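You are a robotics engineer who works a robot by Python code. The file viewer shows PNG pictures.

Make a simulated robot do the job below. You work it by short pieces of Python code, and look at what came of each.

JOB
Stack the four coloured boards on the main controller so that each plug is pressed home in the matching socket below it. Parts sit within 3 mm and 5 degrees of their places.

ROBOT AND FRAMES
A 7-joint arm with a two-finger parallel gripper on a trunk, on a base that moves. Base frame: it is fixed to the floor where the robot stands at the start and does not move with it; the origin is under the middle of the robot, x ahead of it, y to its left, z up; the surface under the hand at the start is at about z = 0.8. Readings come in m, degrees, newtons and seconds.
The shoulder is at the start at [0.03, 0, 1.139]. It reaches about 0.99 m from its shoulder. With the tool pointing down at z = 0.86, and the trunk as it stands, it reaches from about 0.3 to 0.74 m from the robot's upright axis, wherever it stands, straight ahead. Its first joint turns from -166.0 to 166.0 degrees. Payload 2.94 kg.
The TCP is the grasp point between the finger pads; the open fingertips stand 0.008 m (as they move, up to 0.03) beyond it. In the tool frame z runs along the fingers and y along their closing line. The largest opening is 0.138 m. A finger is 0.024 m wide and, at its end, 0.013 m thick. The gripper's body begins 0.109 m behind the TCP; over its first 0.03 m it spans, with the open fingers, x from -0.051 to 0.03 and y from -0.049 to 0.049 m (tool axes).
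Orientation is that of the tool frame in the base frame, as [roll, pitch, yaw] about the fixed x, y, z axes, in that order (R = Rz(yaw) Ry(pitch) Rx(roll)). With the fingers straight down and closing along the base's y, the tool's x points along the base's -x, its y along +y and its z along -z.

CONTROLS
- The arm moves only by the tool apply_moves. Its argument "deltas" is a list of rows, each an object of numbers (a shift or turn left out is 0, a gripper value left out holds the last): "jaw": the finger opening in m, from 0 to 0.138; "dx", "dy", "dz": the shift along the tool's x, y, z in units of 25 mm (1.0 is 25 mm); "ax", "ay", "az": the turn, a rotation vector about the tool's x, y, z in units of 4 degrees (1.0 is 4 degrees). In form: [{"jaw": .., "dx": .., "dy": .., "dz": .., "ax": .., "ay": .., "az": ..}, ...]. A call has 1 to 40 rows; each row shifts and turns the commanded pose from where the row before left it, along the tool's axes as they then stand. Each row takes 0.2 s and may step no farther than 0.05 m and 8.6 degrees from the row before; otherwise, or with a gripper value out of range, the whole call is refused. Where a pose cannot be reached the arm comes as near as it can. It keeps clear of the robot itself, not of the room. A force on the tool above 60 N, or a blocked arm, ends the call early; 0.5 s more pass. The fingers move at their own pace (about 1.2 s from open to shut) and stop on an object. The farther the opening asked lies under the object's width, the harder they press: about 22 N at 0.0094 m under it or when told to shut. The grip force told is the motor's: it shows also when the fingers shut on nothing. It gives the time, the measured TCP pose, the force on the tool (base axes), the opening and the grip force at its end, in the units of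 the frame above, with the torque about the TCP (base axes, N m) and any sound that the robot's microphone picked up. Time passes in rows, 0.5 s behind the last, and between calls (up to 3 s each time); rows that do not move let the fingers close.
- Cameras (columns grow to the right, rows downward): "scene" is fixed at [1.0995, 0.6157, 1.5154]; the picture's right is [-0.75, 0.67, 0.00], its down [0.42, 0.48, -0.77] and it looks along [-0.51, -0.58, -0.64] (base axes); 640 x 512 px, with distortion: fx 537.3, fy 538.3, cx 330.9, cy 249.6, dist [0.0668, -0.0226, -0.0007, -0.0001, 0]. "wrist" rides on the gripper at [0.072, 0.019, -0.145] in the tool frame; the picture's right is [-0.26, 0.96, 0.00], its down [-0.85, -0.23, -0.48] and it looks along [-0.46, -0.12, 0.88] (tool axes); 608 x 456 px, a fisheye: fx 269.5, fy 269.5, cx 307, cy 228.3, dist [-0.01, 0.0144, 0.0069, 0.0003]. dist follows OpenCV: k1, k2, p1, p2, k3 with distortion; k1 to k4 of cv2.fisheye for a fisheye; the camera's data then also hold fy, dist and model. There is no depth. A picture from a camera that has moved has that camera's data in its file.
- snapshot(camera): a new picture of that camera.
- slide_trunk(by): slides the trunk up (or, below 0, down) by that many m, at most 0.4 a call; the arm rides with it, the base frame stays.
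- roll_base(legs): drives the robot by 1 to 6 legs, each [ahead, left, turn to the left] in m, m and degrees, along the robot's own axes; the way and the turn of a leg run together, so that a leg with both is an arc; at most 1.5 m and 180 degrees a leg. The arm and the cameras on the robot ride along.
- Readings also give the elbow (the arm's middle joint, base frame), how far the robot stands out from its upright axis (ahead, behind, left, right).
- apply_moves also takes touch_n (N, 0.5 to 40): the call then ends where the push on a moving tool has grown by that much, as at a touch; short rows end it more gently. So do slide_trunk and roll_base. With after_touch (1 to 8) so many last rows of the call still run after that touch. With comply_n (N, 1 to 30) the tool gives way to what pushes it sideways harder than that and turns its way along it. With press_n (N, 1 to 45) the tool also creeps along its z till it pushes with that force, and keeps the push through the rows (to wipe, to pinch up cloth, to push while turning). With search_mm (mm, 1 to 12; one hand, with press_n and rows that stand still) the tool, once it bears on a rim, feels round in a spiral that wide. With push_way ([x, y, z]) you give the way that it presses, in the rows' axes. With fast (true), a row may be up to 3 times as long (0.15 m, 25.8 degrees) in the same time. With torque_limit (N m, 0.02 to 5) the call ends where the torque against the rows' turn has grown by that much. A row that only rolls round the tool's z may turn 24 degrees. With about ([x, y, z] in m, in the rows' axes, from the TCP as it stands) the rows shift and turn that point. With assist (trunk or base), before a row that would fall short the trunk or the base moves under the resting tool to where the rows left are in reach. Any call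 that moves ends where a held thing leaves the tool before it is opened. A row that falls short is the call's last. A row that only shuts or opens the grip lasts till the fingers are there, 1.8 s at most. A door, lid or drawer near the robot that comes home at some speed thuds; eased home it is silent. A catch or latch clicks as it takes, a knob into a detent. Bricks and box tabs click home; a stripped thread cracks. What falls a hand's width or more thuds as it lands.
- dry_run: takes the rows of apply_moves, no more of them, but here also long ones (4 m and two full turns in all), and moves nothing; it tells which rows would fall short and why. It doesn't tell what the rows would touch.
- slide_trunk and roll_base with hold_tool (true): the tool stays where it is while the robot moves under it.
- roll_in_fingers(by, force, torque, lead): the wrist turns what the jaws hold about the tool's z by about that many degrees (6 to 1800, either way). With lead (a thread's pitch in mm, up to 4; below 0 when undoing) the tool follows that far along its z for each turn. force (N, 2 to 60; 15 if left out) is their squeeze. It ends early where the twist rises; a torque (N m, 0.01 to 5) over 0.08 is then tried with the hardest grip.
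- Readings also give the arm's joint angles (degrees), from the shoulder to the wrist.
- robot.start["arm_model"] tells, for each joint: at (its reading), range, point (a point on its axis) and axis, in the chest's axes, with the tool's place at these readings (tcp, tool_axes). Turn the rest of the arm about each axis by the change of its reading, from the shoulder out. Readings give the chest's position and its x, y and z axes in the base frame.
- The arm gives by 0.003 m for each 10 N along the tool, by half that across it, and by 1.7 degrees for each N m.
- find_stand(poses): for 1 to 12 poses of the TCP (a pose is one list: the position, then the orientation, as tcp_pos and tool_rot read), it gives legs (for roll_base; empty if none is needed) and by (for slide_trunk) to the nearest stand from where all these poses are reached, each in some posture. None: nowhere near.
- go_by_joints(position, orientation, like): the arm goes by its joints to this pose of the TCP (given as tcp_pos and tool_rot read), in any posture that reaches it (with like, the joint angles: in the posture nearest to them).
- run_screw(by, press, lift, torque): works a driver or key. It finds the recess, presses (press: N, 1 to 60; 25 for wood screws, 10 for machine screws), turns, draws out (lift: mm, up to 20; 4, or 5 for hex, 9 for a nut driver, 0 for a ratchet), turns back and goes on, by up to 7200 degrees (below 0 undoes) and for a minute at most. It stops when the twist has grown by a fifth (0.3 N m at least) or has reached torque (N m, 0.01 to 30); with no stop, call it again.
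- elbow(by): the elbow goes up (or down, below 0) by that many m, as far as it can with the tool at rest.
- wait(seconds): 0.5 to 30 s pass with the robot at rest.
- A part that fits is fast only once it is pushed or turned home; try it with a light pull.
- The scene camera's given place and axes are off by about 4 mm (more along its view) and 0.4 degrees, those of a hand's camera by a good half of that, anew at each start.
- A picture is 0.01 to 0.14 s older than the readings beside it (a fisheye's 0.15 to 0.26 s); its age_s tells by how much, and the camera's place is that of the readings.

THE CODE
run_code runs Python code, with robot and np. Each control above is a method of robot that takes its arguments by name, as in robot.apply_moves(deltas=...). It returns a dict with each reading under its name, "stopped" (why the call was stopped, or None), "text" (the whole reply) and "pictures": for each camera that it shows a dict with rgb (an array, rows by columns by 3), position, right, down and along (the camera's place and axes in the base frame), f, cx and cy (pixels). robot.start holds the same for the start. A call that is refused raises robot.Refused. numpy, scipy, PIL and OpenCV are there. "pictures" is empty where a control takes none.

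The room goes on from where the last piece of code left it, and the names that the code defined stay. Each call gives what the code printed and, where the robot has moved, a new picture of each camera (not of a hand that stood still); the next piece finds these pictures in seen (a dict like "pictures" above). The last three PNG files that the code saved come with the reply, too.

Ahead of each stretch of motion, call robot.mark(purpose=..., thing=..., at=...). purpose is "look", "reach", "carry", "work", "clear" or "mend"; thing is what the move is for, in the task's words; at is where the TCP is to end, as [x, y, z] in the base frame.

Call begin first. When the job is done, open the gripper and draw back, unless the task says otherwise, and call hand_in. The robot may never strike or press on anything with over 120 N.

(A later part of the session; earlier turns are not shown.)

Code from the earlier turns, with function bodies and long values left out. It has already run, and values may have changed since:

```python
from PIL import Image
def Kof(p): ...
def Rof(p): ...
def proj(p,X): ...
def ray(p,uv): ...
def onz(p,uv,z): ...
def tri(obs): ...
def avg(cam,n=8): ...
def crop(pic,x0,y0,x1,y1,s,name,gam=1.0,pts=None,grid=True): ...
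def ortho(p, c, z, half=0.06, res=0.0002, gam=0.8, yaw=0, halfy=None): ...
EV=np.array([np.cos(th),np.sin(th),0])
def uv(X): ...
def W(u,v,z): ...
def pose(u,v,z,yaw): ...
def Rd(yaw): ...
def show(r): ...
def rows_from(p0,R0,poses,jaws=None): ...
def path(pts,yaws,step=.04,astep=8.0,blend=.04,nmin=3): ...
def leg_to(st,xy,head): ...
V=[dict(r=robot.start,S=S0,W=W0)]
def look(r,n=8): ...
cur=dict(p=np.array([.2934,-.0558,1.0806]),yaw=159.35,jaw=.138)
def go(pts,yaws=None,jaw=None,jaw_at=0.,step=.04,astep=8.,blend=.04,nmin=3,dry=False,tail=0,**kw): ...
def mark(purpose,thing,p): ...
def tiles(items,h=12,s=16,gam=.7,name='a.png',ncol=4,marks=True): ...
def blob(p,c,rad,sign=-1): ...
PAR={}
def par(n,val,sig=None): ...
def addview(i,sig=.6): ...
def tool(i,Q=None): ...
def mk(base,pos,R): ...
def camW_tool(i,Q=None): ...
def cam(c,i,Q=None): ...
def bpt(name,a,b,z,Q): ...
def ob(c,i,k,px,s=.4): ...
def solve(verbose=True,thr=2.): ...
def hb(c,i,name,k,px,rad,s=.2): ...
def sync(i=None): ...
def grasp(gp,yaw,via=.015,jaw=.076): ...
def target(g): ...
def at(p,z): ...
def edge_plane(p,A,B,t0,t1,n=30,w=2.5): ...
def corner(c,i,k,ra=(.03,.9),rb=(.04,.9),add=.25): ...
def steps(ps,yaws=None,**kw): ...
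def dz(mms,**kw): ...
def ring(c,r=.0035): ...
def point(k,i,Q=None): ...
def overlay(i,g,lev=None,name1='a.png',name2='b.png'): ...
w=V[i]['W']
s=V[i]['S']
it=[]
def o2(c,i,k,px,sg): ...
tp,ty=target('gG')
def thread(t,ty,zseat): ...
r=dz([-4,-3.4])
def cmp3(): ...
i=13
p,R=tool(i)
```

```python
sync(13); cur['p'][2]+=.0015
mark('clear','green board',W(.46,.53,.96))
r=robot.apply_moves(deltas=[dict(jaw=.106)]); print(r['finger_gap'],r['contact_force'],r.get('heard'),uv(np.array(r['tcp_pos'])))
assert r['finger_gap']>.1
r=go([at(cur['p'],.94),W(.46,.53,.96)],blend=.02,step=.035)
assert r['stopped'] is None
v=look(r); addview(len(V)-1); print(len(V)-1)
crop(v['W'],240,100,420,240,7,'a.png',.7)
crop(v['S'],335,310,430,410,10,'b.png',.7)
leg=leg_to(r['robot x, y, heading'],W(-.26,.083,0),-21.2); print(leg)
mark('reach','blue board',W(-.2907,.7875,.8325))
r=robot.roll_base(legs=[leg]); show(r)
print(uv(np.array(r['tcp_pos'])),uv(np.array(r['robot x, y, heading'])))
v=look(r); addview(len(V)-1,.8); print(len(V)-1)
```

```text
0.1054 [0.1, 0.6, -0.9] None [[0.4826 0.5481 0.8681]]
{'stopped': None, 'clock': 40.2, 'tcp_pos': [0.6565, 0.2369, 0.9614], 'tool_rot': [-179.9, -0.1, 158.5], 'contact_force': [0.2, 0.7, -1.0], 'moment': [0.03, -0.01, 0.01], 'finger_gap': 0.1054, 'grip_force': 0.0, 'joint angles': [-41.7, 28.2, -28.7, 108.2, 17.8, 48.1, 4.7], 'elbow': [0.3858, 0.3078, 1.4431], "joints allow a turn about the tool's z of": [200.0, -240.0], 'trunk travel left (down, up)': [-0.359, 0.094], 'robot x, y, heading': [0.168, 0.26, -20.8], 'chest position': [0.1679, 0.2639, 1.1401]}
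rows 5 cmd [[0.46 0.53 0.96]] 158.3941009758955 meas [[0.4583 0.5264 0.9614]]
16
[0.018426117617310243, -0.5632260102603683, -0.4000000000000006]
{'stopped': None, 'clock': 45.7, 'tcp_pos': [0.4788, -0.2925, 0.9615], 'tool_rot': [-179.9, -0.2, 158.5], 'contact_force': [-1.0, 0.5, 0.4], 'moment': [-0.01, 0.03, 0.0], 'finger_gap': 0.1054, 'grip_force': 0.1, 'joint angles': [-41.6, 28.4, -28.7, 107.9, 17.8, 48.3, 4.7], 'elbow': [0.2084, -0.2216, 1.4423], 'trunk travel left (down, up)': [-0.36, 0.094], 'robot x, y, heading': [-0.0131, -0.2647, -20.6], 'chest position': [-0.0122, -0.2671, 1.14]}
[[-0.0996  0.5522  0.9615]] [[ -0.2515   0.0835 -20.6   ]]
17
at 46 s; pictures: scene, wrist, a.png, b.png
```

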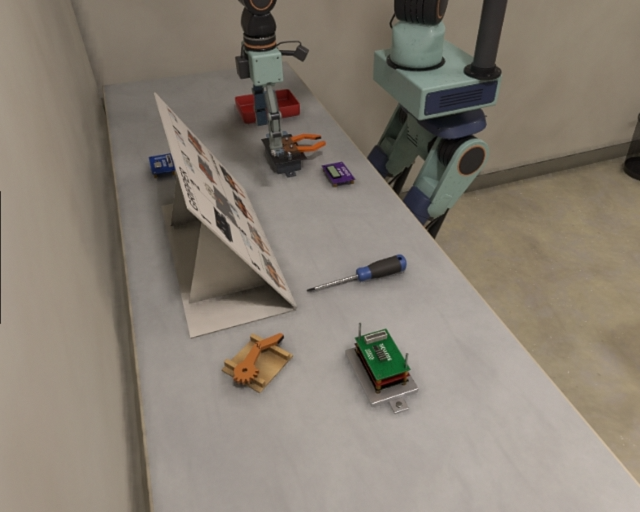

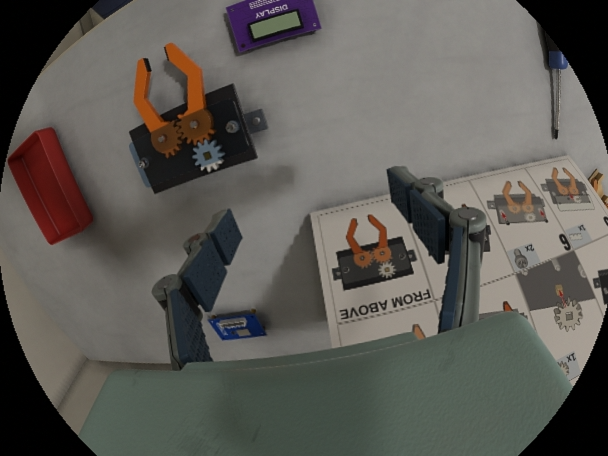

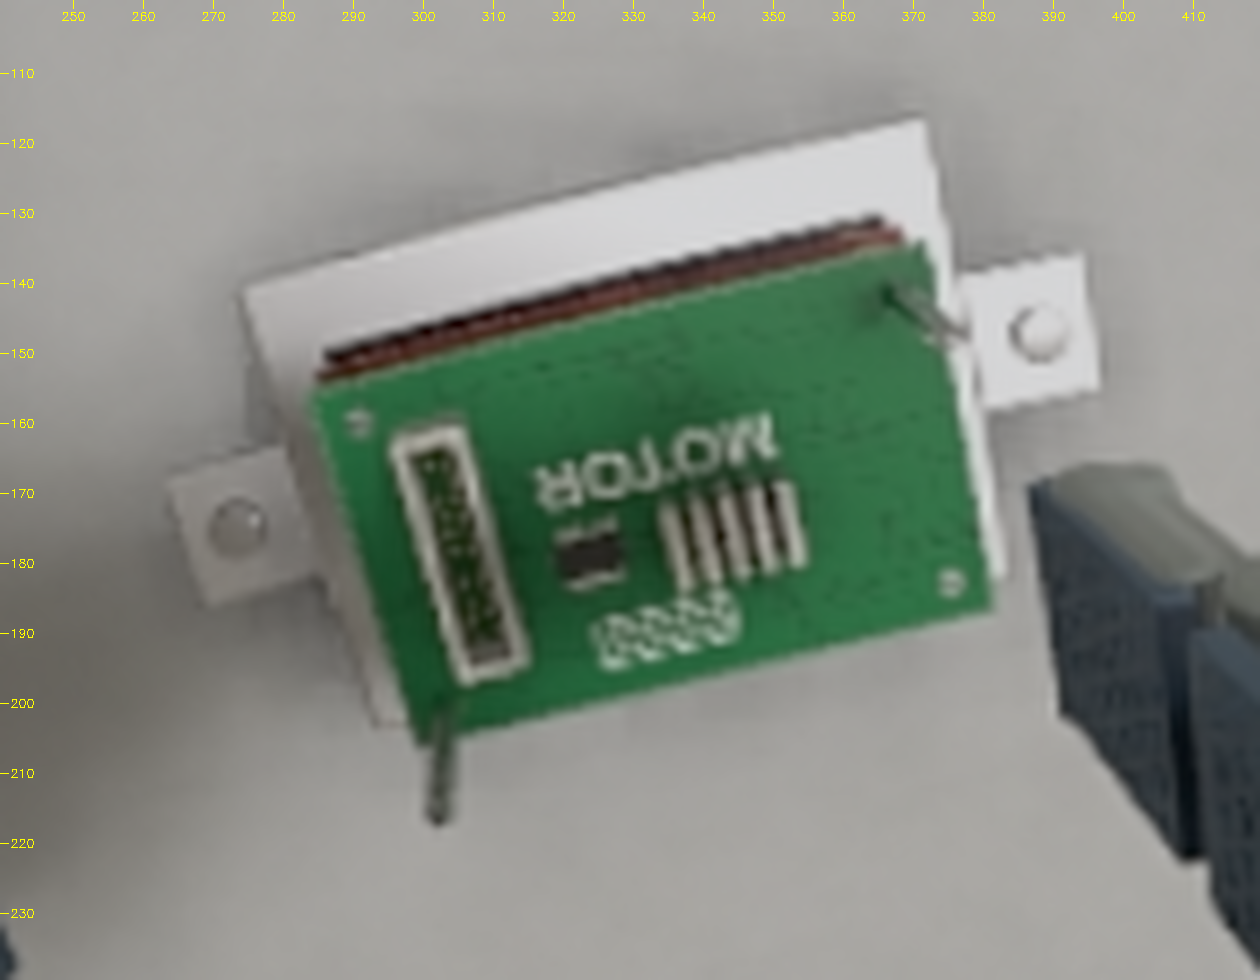

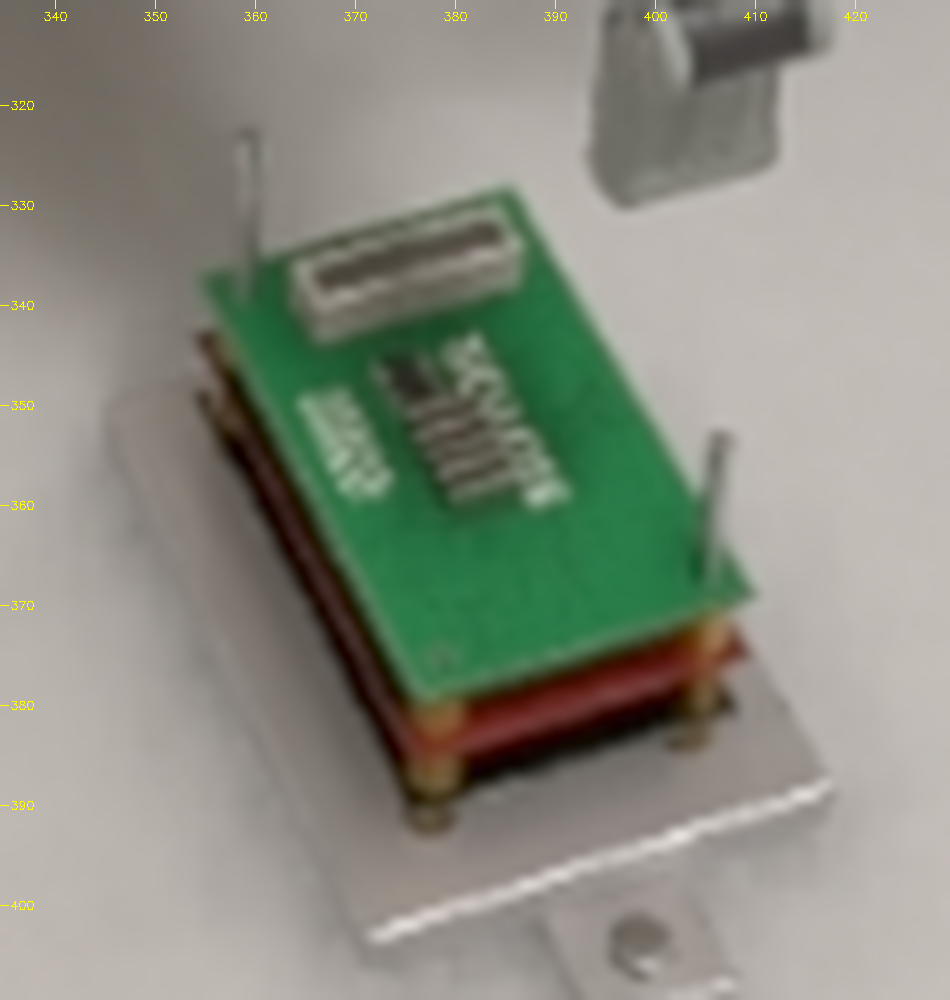

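```python
i=17
cw=cam('W',i)
print('card corner',uv(onz(cw,[(310,212)],.803)))
print('blue',uv(onz(cw,[(209,319),(252,314),(267,335),(224,340)],.8125)))
print('card top',uv(onz(cam('S',0),[(154,92),(187,208)],1.062)))
cur['yaw']=158.5; sync()
bp=W(PAR['blue'][0]/1e3,PAR['blue'][1]/1e3,0); by=158.8+PAR['blue'][2]
args=([W(-.275,.63,.96),at(bp,.925),at(bp,.856)],[by,by,by])
pl=go(*args,blend=.06,dry=True); print(uv(np.array([p for p,_ in pl])))
print(robot.dry_run(deltas=rows_from(cur['p'],Rd(cur['yaw']),[(p,Rd(y)) for p,y in pl]+[(at(bp,.83)+EV*.004,Rd(by))]))['text'])
crop(V[i]['W'],195,295,280,355,14,'a.png',.7)
```

```text
card corner [[-0.1175  0.6197  0.803 ]]
blue [[-0.331   0.7594  0.8125]
 [-0.2507  0.7613  0.8125]
 [-0.2464  0.8166  0.8125]
 [-0.3312  0.817   0.8125]]
card top [[-0.1241  0.7705  1.062 ]
 [ 0.2986  0.7743  1.062 ]]
13 every row is in reach
[[-0.1105  0.557   0.9614]
 [-0.1352  0.568   0.9612]
 [-0.1694  0.5832  0.9609]
 [-0.2036  0.5983  0.9606]
 [-0.2372  0.6149  0.9599]
 [-0.264   0.6404  0.9565]
 [-0.2783  0.6741  0.9501]
 [-0.2828  0.7104  0.942 ]
 [-0.2863  0.7466  0.9329]
 [-0.2894  0.7781  0.9138]
 [-0.2902  0.7868  0.8835]
 [-0.2902  0.7868  0.8635]
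 [-0.2902  0.7868  0.856 ]]
every row is in reach
at 46 s; pictures: scene, wrist, a.png
```

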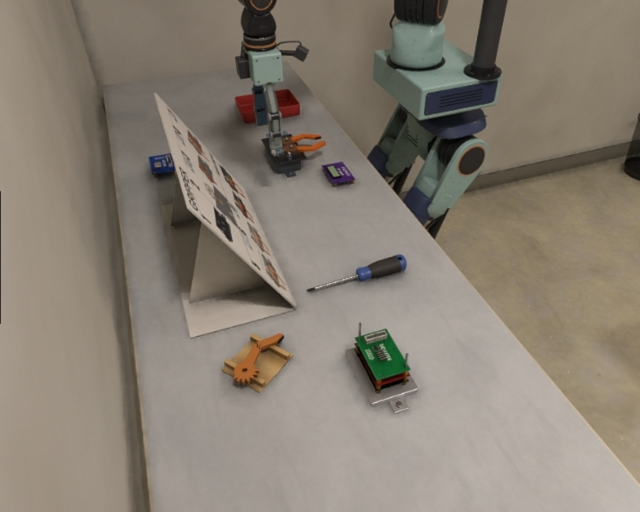

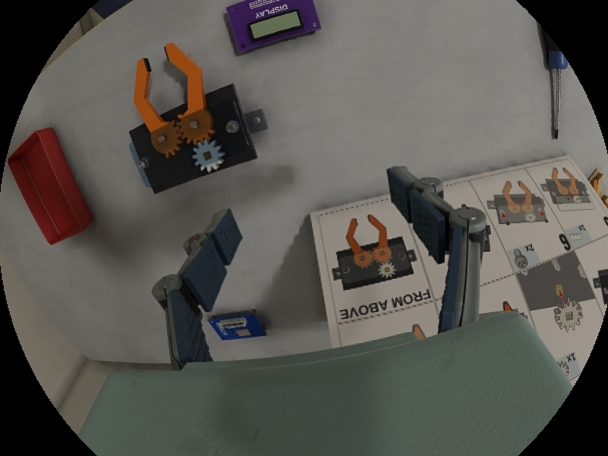

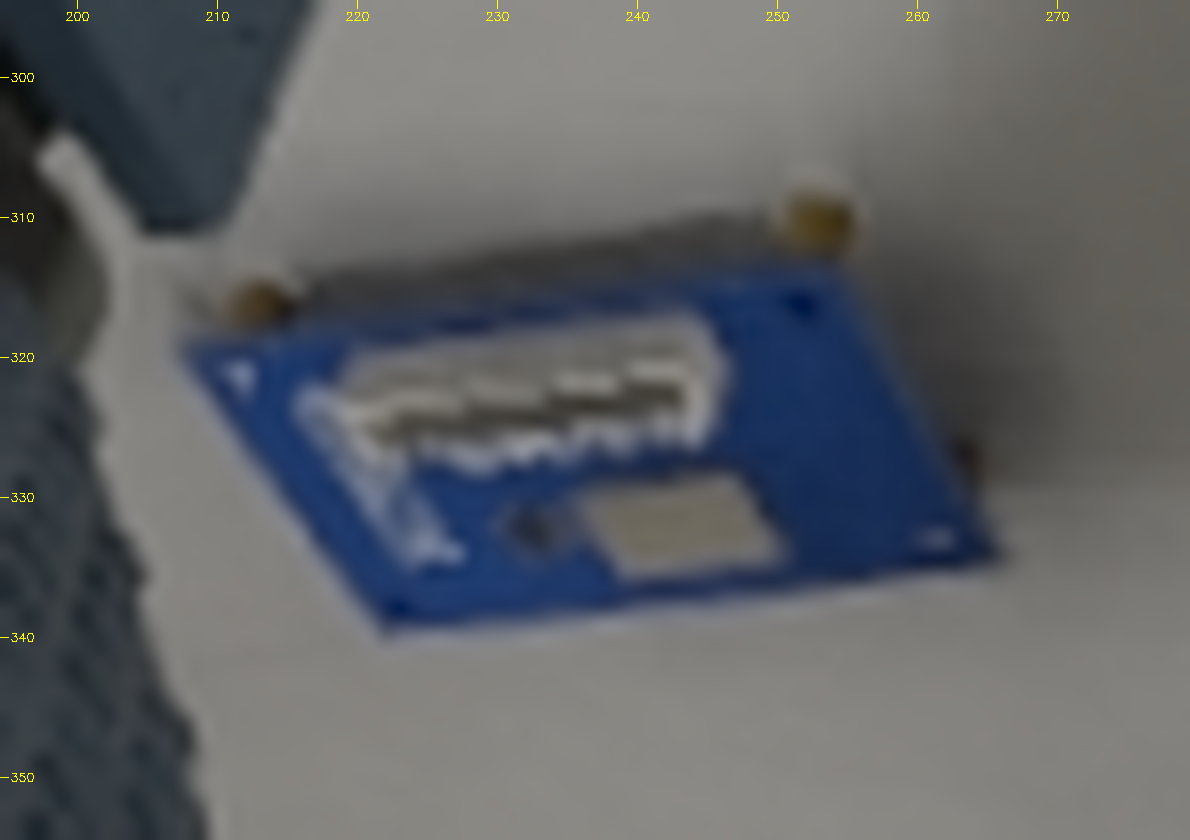

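```python
r=go(*args,blend=.06)
v=look(r); i=len(V)-1; addview(i,.8)
it=[]
for k in ((1,-1),(-1,1),(-1,-1),(1,1)):
    px=proj(cam('W',i),point(('h','blue')+k,i))[0]; b=blob(v['W'],px,5,-1 if k[0]*k[1]<0 else 1); print(k,px,b); it.append((v['W'],b))
tiles(it,h=9,s=20,name='b.png')
crop(v['W'],200,120,420,280,6,'a.png',.7)
```

```text
{'stopped': None, 'clock': 48.7, 'tcp_pos': [0.6275, -0.5543, 0.854], 'tool_rot': [-179.9, -0.2, 158.5], 'contact_force': [0.2, -0.3, -0.2], 'moment': [-0.01, -0.04, -0.01], 'finger_gap': 0.1054, 'grip_force': 0.1, 'joint angles': [-5.8, 68.5, -23.7, 49.7, 24.2, 65.8, -12.9], 'elbow': [0.3473, -0.3812, 1.2428], "joints allow a turn about the tool's z of": [190.0, -180.0], 'trunk travel left (down, up)': [-0.36, 0.094], 'robot x, y, heading': [-0.0131, -0.2648, -20.6], 'chest position': [-0.0122, -0.2666, 1.1394]}
rows 13 cmd [[-0.2902  0.7868  0.856 ]] 158.6569057701973 meas [[-0.2899  0.7855  0.854 ]]
(1, -1) [354.7778 153.6441] [355.2165 152.393 ]
(-1, 1) [270.489 232.19 ] [270.7099 231.5629]
(-1, -1) [251.2966 180.9136] [251.8884 179.3339]
(1, 1) [366.1972 209.1688] [366.7279 208.0732]
at 49 s; pictures: scene, wrist, b.png, a.png
```

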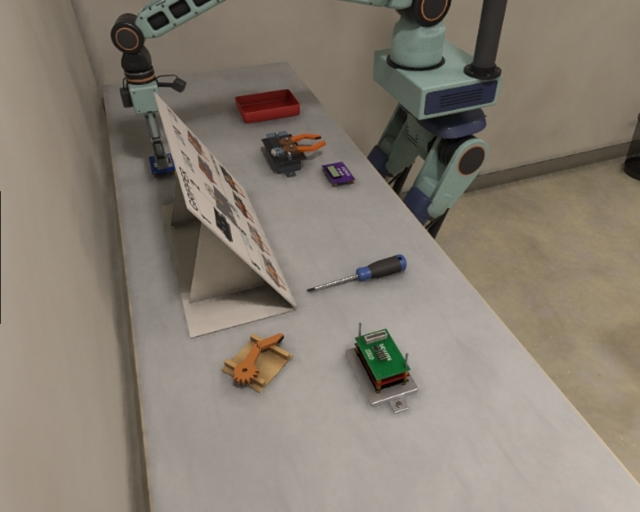

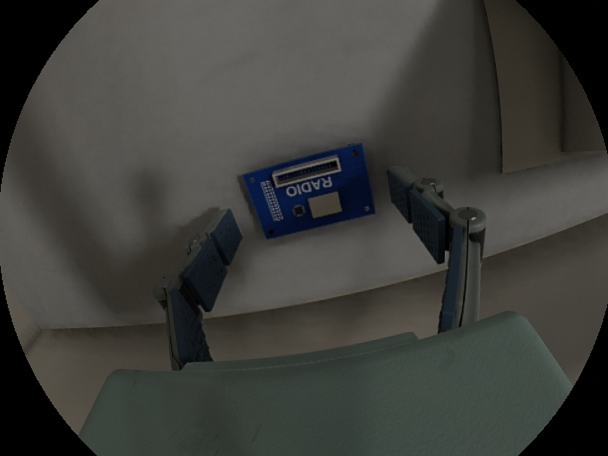

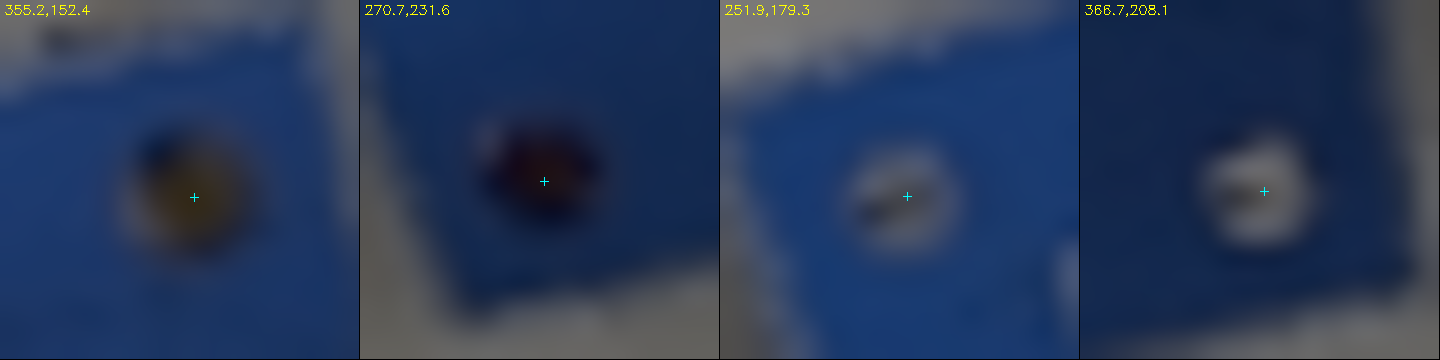

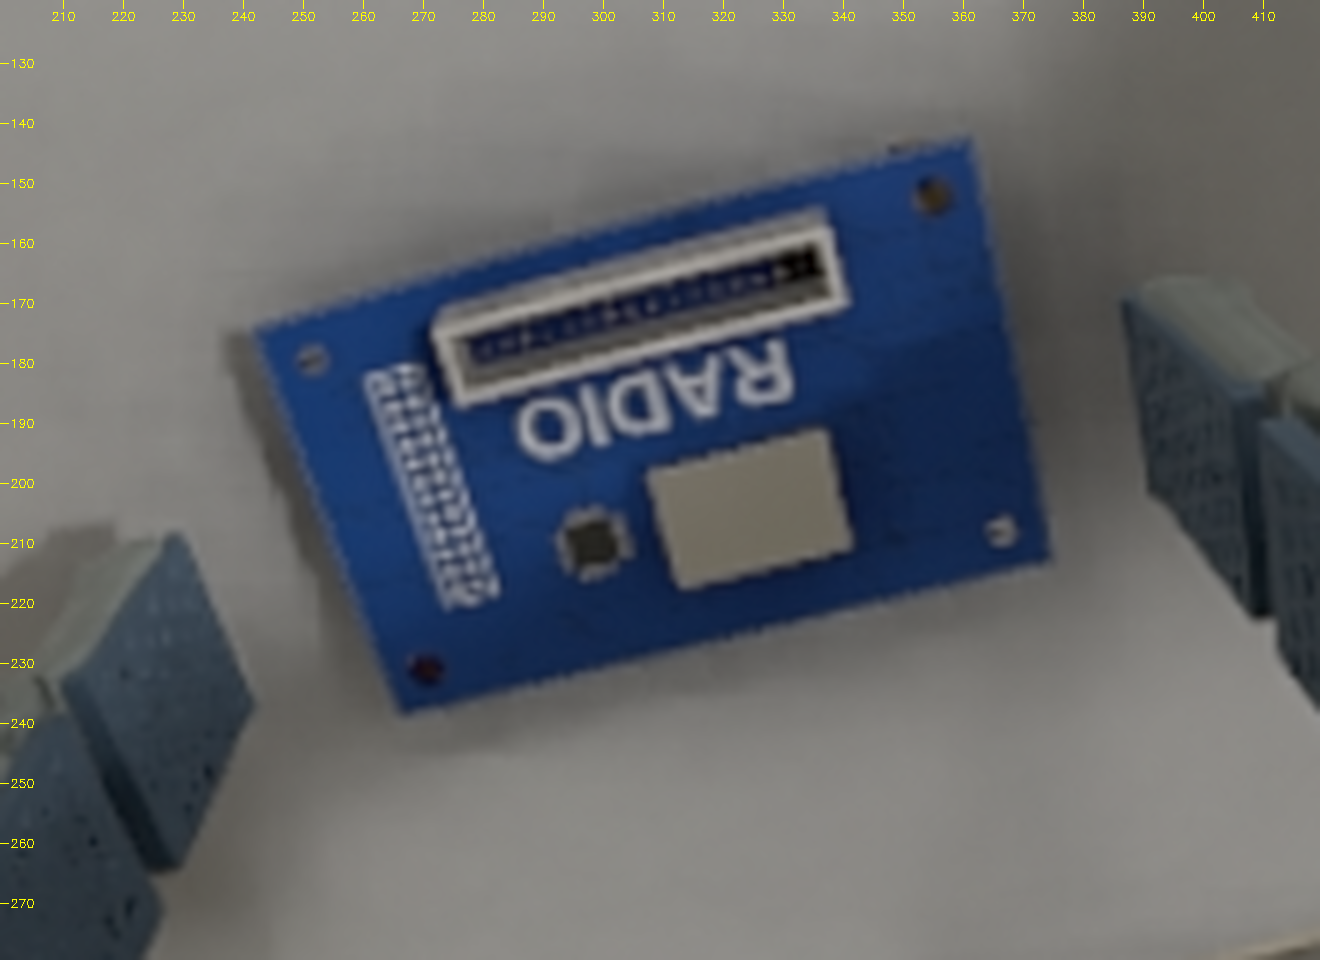

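```python
i=18
for k,px in {(1,-1):(354.9,152.4),(-1,1):(270.5,231.3),(-1,-1):(251.6,179.5),(1,1):(366.4,208.1)}.items(): ob('W',i,('h','blue')+k,px,.3)
for k,px in {(1,-1):(251.5,316.2),(-1,1):(222.8,338),(-1,-1):(211.6,321.3),(1,1):(261.3,332.9)}.items(): ob('W',17,('h','blue')+k,px,.45)
par('s2',PAR['main'],[.5,.5,.3]);par('z2',847,3)
ob('W',16,('sh','2',-1,-1),(290.8,159.8),.3);ob('W',16,('sh','2',1,1),(375.4,182.8),.3)
for k,px in {(-1,-1):(283.3,156),(1,-1):(371.4,134),(1,1):(381.6,186.4),(-1,1):(298.8,206.3)}.items(): ob('W',16,('sc','2')+k,px,.45)
ob('W',16,('p','tabL'),(387.8,147.3),.3);ob('W',16,('p','tabR'),(273.6,175),.35)
for k,px in {(-1,-1):(385.6,327.8),(1,-1):(410.1,368.7),(1,1):(376.4,379.3),(-1,1):(354.1,337)}.items(): ob('S',16,('sc','2')+k,px,.45)
solve(['blue','t18','main','z1','z2','zm','zb'])
sync(); print(uv(cur['p']),cur['yaw'])
gp=W(PAR['blue'][0]/1e3,PAR['blue'][1]/1e3+.0005,PAR['zb'][0]/1e3+.020); by=158.8+PAR['blue'][2]
r=grasp(gp,by,via=.01)
v=look(r); i=len(V)-1; addview(i,.8)
crop(v['W'],200,120,420,280,6,'a.png',.7)
a=ortho(cam('W',18),point(('c','blue',0,0),0),PAR['zb'][0]/1e3,.034,.00015,yaw=-21.2+PAR['blue'][2],halfy=.05)
b=ortho(cam('W',16),point(('c','main',0,0),0),PAR['z2'][0]/1e3+.0085,.034,.00015,yaw=-21.2+PAR['main'][2],halfy=.05)
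c=ortho(cam('W',18),point(('c','blue',0,0),0),PAR['zb'][0]/1e3+.0085,.034,.00015,yaw=-21.2+PAR['blue'][2],halfy=.05)
d=ortho(cam('W',2),point(('c','purple',0,0),0),PAR['zb'][0]/1e3,.034,.00015,yaw=-21.2+PAR['purple'][2],halfy=.05)
Image.fromarray(np.vstack([np.hstack([a,d]),np.hstack([b,c])])).save('b.png')
```

```text
zb [812.72] +- [0.91]
zm [818.79] +- [0.96]
blue [-290.16  786.44   -0.18] +- [0.61 0.61 0.17]
main [482.04 538.62  -0.3 ] +- [0.23 0.22 0.1 ]
z1 [832.93] +- [1.02]
t18 [ 0.27 -0.43  0.19  0.    0.    0.01] +- [0.55 0.63 0.46 0.08 0.08 0.08]
z2 [847.55] +- [1.01]
res W 2 ('c', 'purple', 1, -1) [-0.97  0.25]
res S 0 ('c', 'main', 1, 1) [-0.14  0.91]
res S 0 ('rod', -1) [-0.13  1.35]
res S 12 ('hh', 'gG', 1, 1) [-0.51 -0.15]
cost 153.04837191327374 372
[[-0.2902  0.7859  0.8542]] 158.50528462621452
{'stopped': None, 'clock': 50.4, 'tcp_pos': [0.6299, -0.5553, 0.8342], 'tool_rot': [-180.0, -0.1, 159.0], 'contact_force': [0.5, -0.2, 0.5], 'moment': [0.01, 0.03, 0.01], 'finger_gap': 0.0878, 'grip_force': 22.0, 'joint angles': [-5.3, 70.7, -23.2, 48.5, 24.2, 64.6, -13.1], 'elbow': [0.3481, -0.3795, 1.229], "joints allow a turn about the tool's z of": [190.0, -180.0], 'trunk travel left (down, up)': [-0.36, 0.094], 'robot x, y, heading': [-0.0131, -0.2648, -20.6], 'chest position': [-0.0121, -0.2666, 1.1394]}
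cmd [[-0.2902  0.7869  0.8327]] meas [[-0.2899  0.7881  0.8342]]
at 50 s; pictures: scene, wrist, a.png, b.png
```

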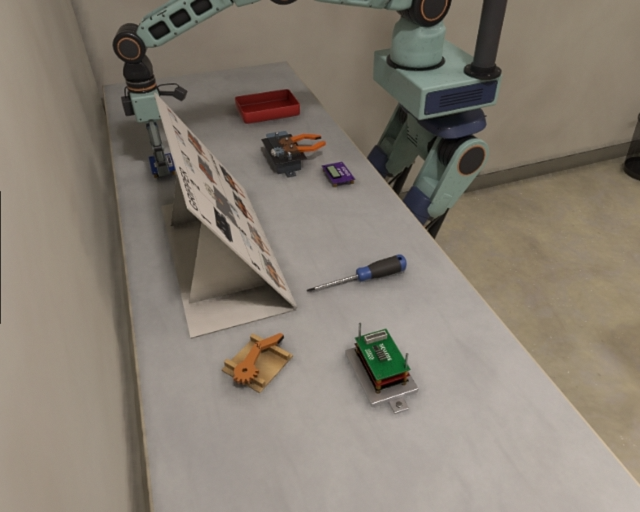

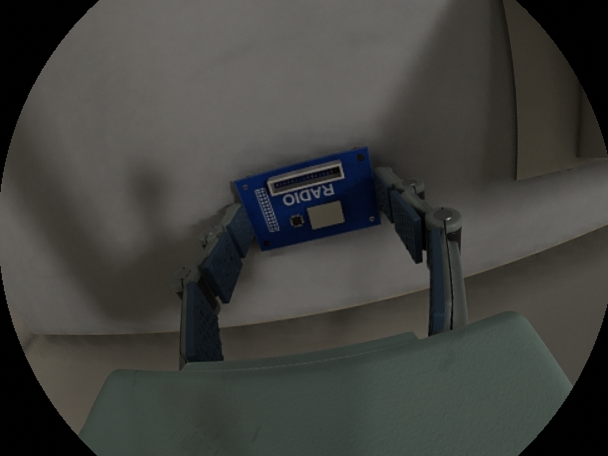

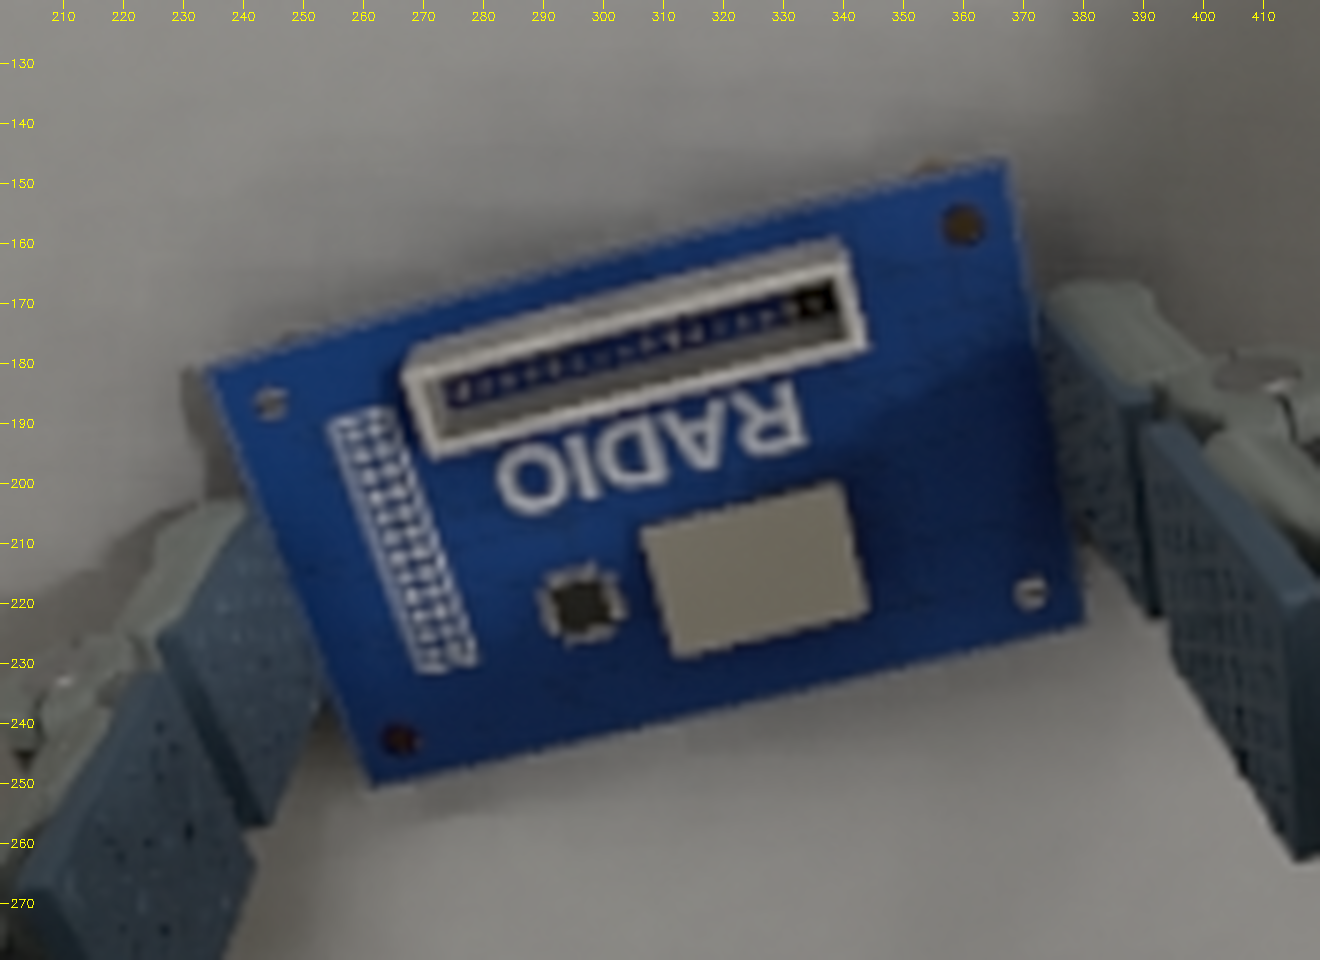

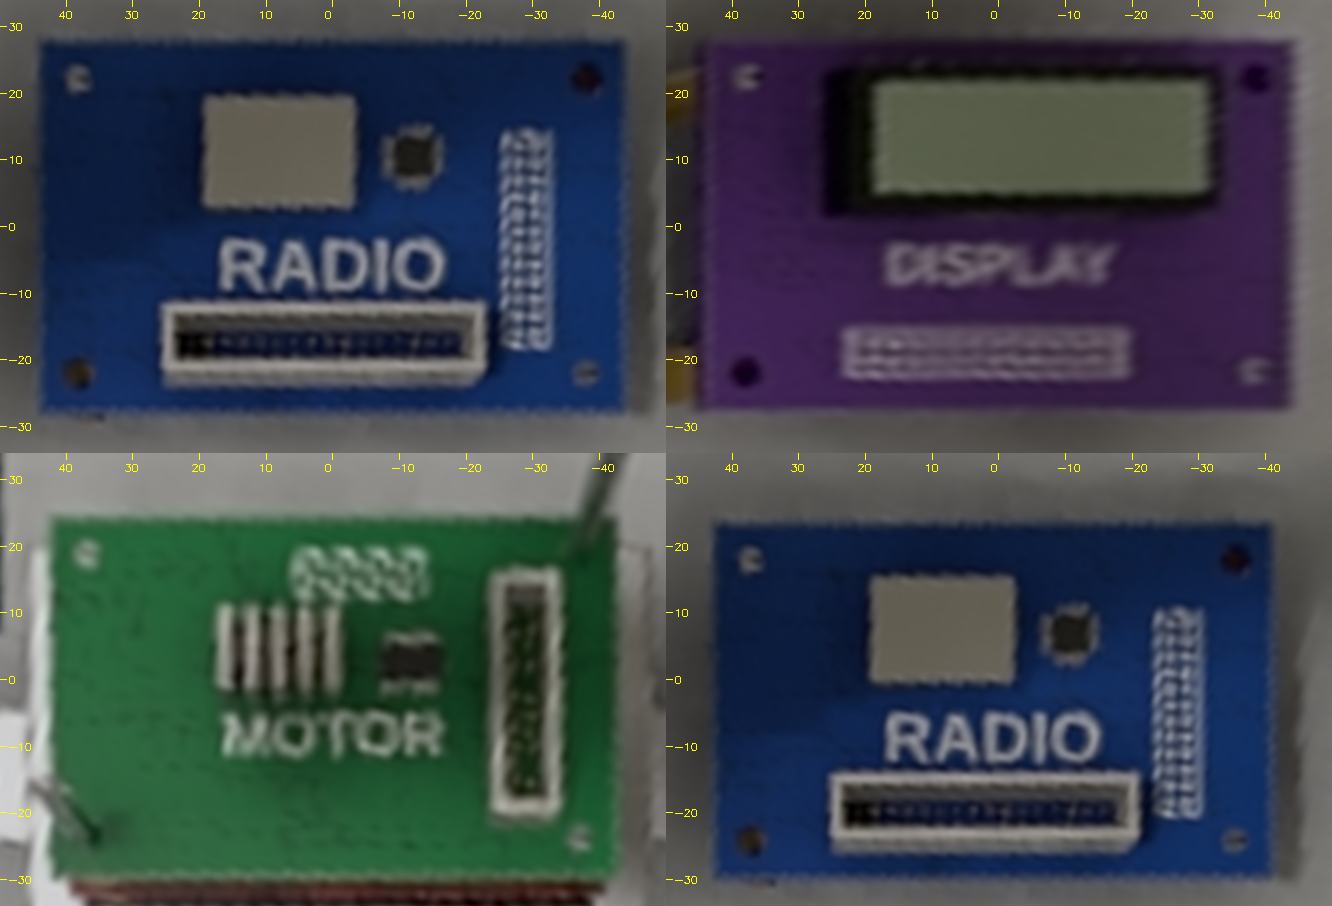

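```python
i=19
par('gB',[1,0,21,0,0,0],[5,5,5,.3,.3,1]); par('blue19',PAR['blue'],[1,.5,.4])
for k,px in {(1,1):(360,157.1),(-1,-1):(266.3,242.7),(-1,1):(244.7,186.9),(1,-1):(371.4,218.2)}.items():
    ob('W',i,('hh','gB')+k,px,.3); ob('W',i,('h','blue19',k[0],-k[1]),px,.3)
solve(['gB','t19'],thr=3); sync(); print(uv(cur['p']),cur['yaw'])
mark('carry','blue board',W(.482,.540,.882))
args=([at(cur['p'],.92),W(-.27,.60,.955),W(-.02,.55,.955)],[cur['yaw'],158.6,158.6])
pl=go(*args,blend=.06,dry=True); print(uv(np.array([p for p,_ in pl])))
r=go(*args,blend=.06)
assert r['stopped'] is None and .085<r['finger_gap']<.09
leg=leg_to(r['robot x, y, heading'],W(.19,.07,0),-20.9); print(leg)
r=robot.roll_base(legs=[leg]); show(r)
print(uv(np.array(r['tcp_pos'])),uv(np.array(r['robot x, y, heading'])))
v=look(r); i=len(V)-1; addview(i,1.); print(i)
ks=[(t,'2',a,b) for t in('sc','sh') for a in(1,-1) for b in (1,-1)]+[(t,'gB',a,b) for t in('hc','hh') for a in(1,-1) for b in (1,-1)]+[('p','tabL')]
X=np.array([point(k,i) for k in ks])
crop(V[i]['W'],220,95,440,270,6,'a.png',.7,pts=proj(cam('W',i),X))
crop(V[i]['S'],320,250,430,400,8,'b.png',.7,pts=proj(cam('S',i),X))
```

```text
t19 [-0.45  0.04 -0.16  0.   -0.   -0.01] +- [0.5  0.61 0.41 0.08 0.08 0.08]
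gB [ 1.    0.09 21.25  0.01  0.02  0.14] +- [0.26 0.16 0.96 0.27 0.27 0.17]
cost 154.17083040533282 388
[[-0.2901  0.7876  0.834 ]] 158.99215006716898
15 every row is in reach
[[-0.2901  0.7876  0.8468]
 [-0.2901  0.7876  0.8754]
 [-0.2886  0.7736  0.9112]
 [-0.2848  0.7387  0.9288]
 [-0.2807  0.6999  0.9364]
 [-0.2765  0.6611  0.9436]
 [-0.2656  0.6238  0.9503]
 [-0.2372  0.5971  0.9543]
 [-0.1993  0.5859  0.955 ]
 [-0.1603  0.5781  0.955 ]
 [-0.1213  0.5703  0.955 ]
 [-0.0824  0.5625  0.955 ]
 [-0.0486  0.5557  0.955 ]
 [-0.0278  0.5516  0.955 ]
 [-0.02    0.55    0.955 ]]
{'stopped': None, 'clock': 53.8, 'tcp_pos': [0.5048, -0.2162, 0.9553], 'tool_rot': [-179.9, -0.3, 158.3], 'contact_force': [0.3, 0.3, -0.6], 'moment': [-0.02, 0.0, 0.01], 'finger_gap': 0.0878, 'grip_force': 21.8, 'joint angles': [-47.7, 32.4, -26.2, 101.6, 17.8, 50.3, 14.6], 'elbow': [0.2165, -0.1903, 1.4253], "joints allow a turn about the tool's z of": [190.0, -250.0], 'trunk travel left (down, up)': [-0.36, 0.094], 'robot x, y, heading': [-0.0131, -0.2648, -20.6], 'chest position': [-0.0123, -0.2674, 1.1404]}
rows 15 cmd [[-0.02   0.55   0.955]] 158.6 meas [[-0.019   0.5488  0.9553]]
[-0.01007592492080153, 0.44170988758472657, -0.29999999999999727]
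{'stopped': None, 'clock': 58.1, 'tcp_pos': [0.6506, 0.2224, 0.9549], 'tool_rot': [-179.8, -0.2, 159.4], 'contact_force': [-0.5, -0.4, -0.3], 'moment': [-0.02, 0.02, -0.02], 'finger_gap': 0.0878, 'grip_force': 22.1, 'joint angles': [-47.6, 32.4, -26.2, 101.7, 17.9, 50.3, 14.5], 'elbow': [0.3613, 0.2445, 1.4285], 'trunk travel left (down, up)': [-0.36, 0.094], 'robot x, y, heading': [0.1339, 0.1641, -19.4], 'chest position': [0.1332, 0.1641, 1.1401]}
[[0.4426 0.5261 0.9549]] [[  0.2014   0.0655 -19.4   ]]
20
at 58 s; pictures: scene, wrist, a.png, b.png
```

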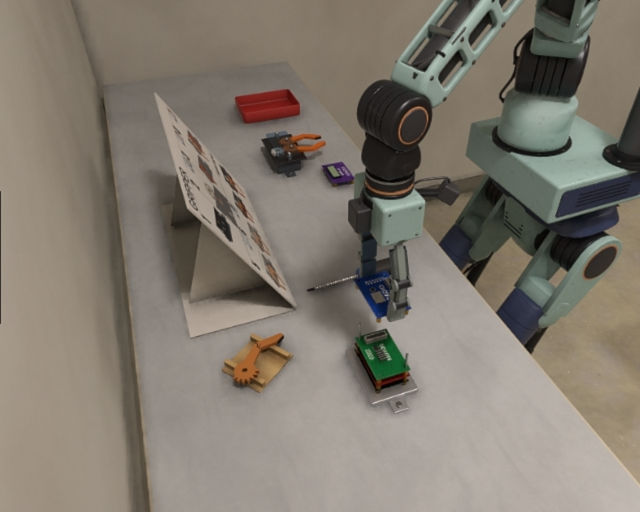

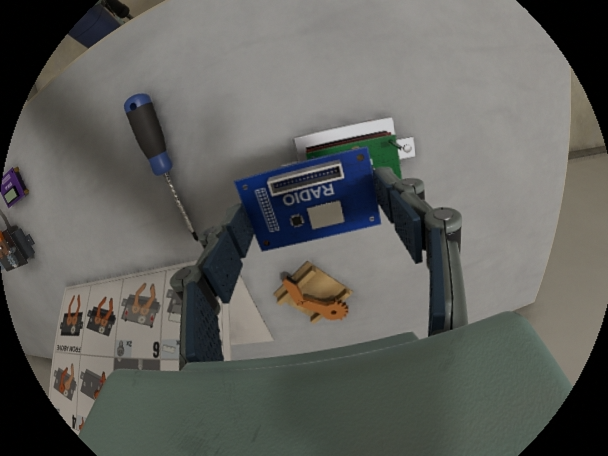

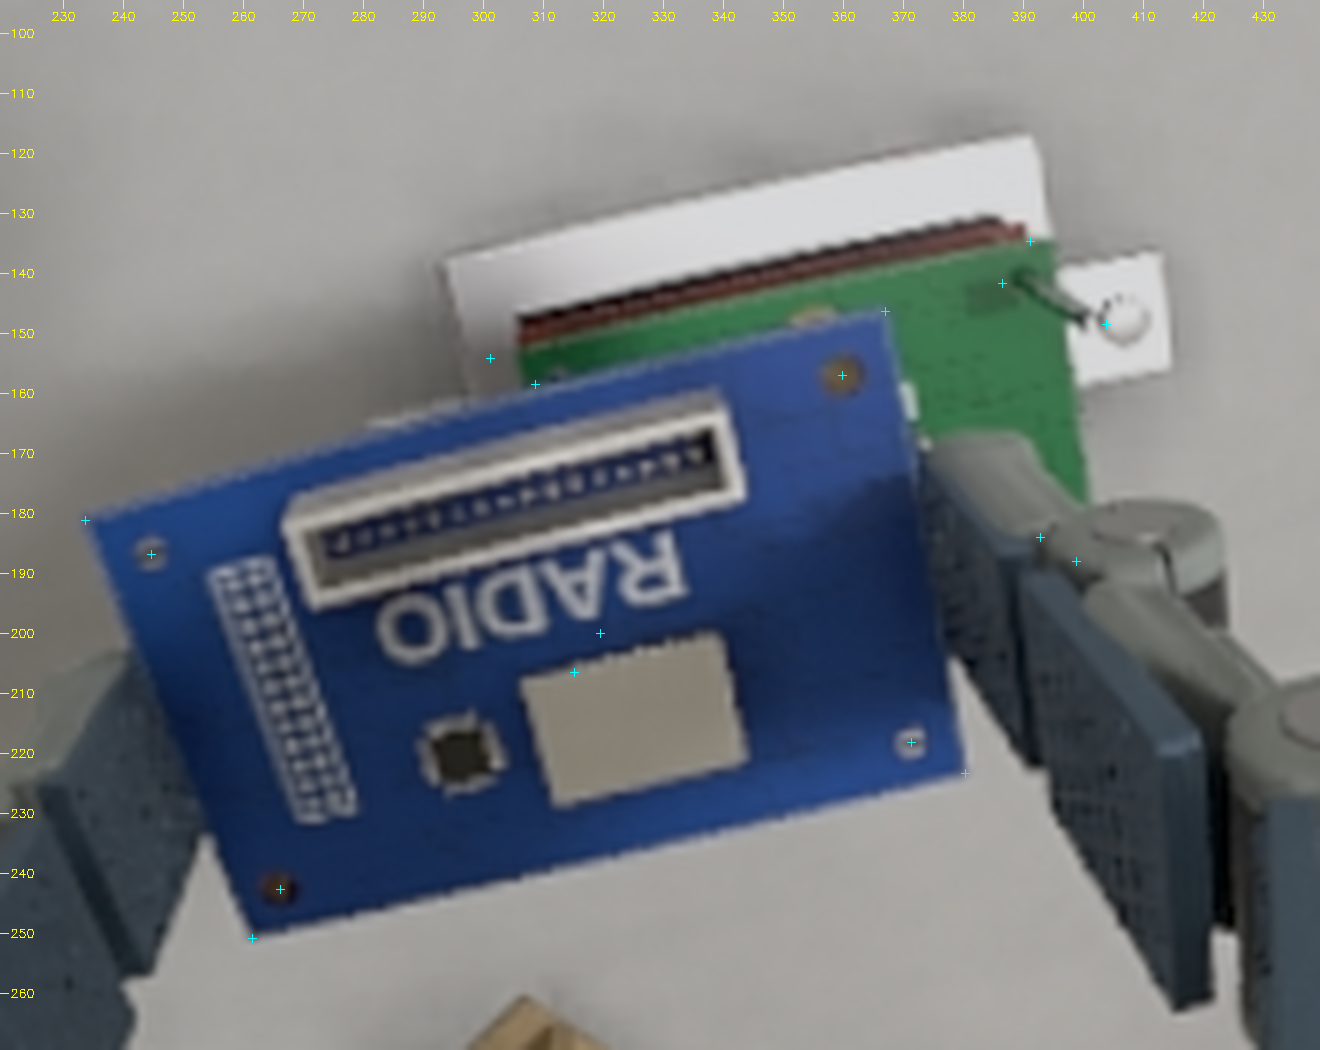

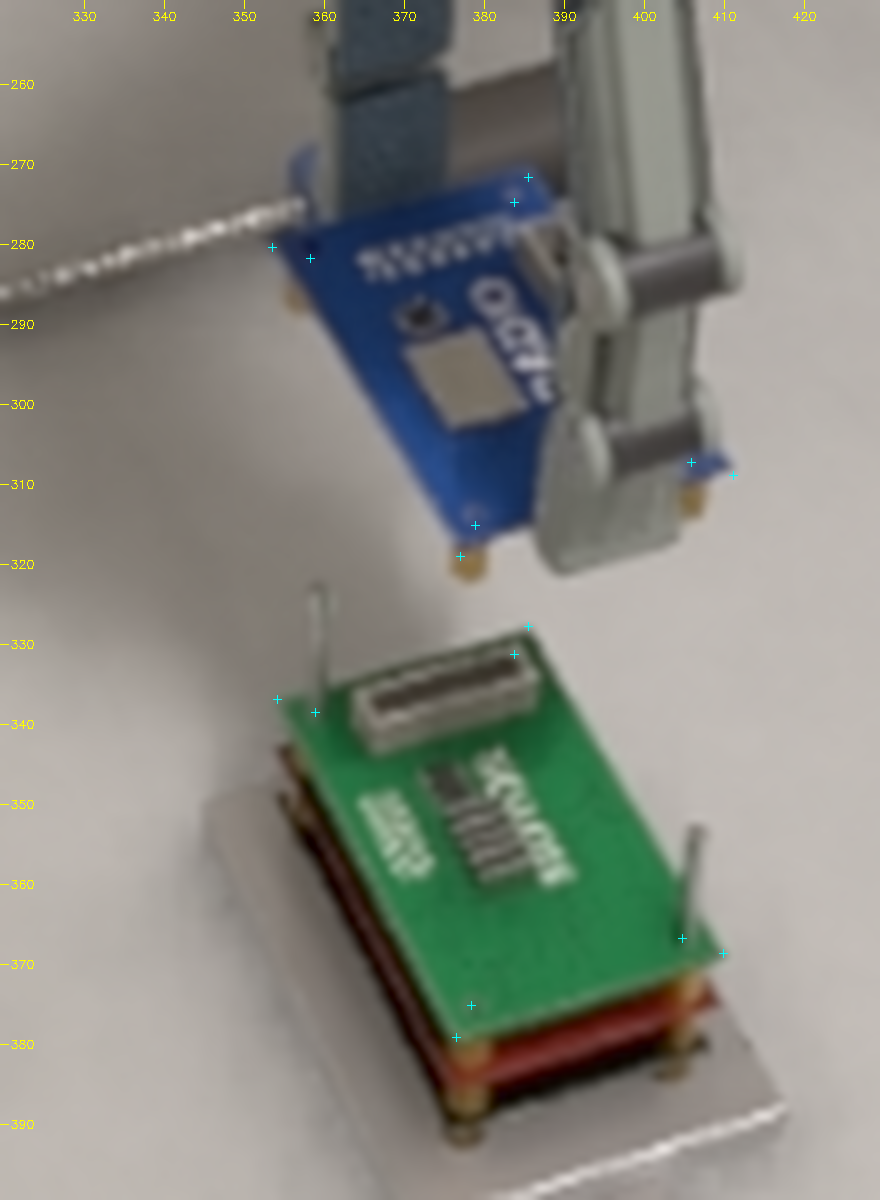

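```python
i=20
par('t20',np.zeros(6),[4,4,1,.15,.15,.2])
ob('W',i,('sc','2',-1,-1),(305.3,152.7),.45);ob('W',i,('sc','2',1,-1),(394.9,133.8),.45);ob('W',i,('p','tabL'),(406.8,147.7),.3)
for k,px in [(('hc','gB',-1,-1),(353.3,278.8)),(('hc','gB',-1,1),(385.4,270.2)),(('hh','gB',-1,-1),(358.3,280.2)),(('hh','gB',-1,1),(383.6,273.5)),(('hh','gB',1,-1),(378.7,313.5)),(('hc','gB',1,1),(411,307.5))]: ob('S',i,k,px,.45)
solve(['gB','t20','main'],thr=3); sync(); print(uv(cur['p']),tool(i)[1].as_euler('xyz',degrees=True))
def go(pts,yaws=None,jaw=None,jaw_at=0.,step=.04,astep=8.,blend=.04,nmin=3,dry=False,R0=None,**kw):
    pts=[cur['p']]+[np.array(p,float) for p in pts]
    if yaws is None: yaws=[cur['yaw']]*(len(pts)-1)
    pl=path(pts,[cur['yaw']]+list(yaws),step,astep,blend,nmin)
    jaws=[None]*len(pl)
    if jaw is not None: jaws[min(int(jaw_at*len(pl)),len(pl)-1)]=jaw
    rows=rows_from(cur['p'],Rd(cur['yaw']) if R0 is None else R0,[(p,Rd(y)) for p,y in pl],jaws)
    if dry:
        print(len(rows),robot.dry_run(deltas=rows)['text']); return pl
    r=robot.apply_moves(deltas=rows,**kw)
    if r['stopped'] is None: cur['p']=pl[-1][0].copy(); cur['yaw']=pl[-1][1]
    else: cur['p']=np.array(r['tcp_pos'])
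    show(r); print('rows',len(rows),'cmd',uv(cur['p']),cur['yaw'],'meas',uv(np.array(r['tcp_pos'])))
    return r
tp,ty=target('gB'); print(uv(tp),ty)
r=go([at(tp,.935),at(tp,.923)],[ty,ty],step=.02,blend=.015,R0=tool(i)[1])
v=look(r); i=len(V)-1; addview(i,.8); print(i); overlay(i,'gB','2')
```

```text
main [482.02 538.66  -0.31] +- [0.23 0.22 0.1 ]
gB [ 1.14  0.15 21.05  0.02  0.01  0.16] +- [0.24 0.16 0.94 0.24 0.26 0.15]
t20 [-1.63 -2.9   0.13 -0.17 -0.11 -0.13] +- [0.49 0.45 0.55 0.15 0.15 0.16]
cost 164.20011995621758 406
[[0.4393 0.5257 0.955 ]] [-179.6845   -0.0348  159.2649]
[[0.4819 0.5398 0.021 ]] 158.6500324915323
{'stopped': None, 'clock': 59.5, 'tcp_pos': [0.6785, 0.2574, 0.9238], 'tool_rot': [179.6, 0.0, 158.8], 'contact_force': [-0.2, 0.4, -0.5], 'moment': [0.0, 0.01, 0.01], 'finger_gap': 0.0878, 'grip_force': 21.7, 'joint angles': [-47.8, 39.4, -23.7, 95.2, 20.1, 49.5, 17.4], 'elbow': [0.3897, 0.2593, 1.399], "joints allow a turn about the tool's z of": [180.0, -250.0], 'trunk travel left (down, up)': [-0.36, 0.094], 'robot x, y, heading': [0.1337, 0.1637, -19.4], 'chest position': [0.1337, 0.1623, 1.1391]}
rows 5 cmd [[0.4819 0.5398 0.923 ]] 158.6500324915323 meas [[0.4853 0.5395 0.9238]]
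21
at 60 s; pictures: scene, wrist, a.png, b.png
```

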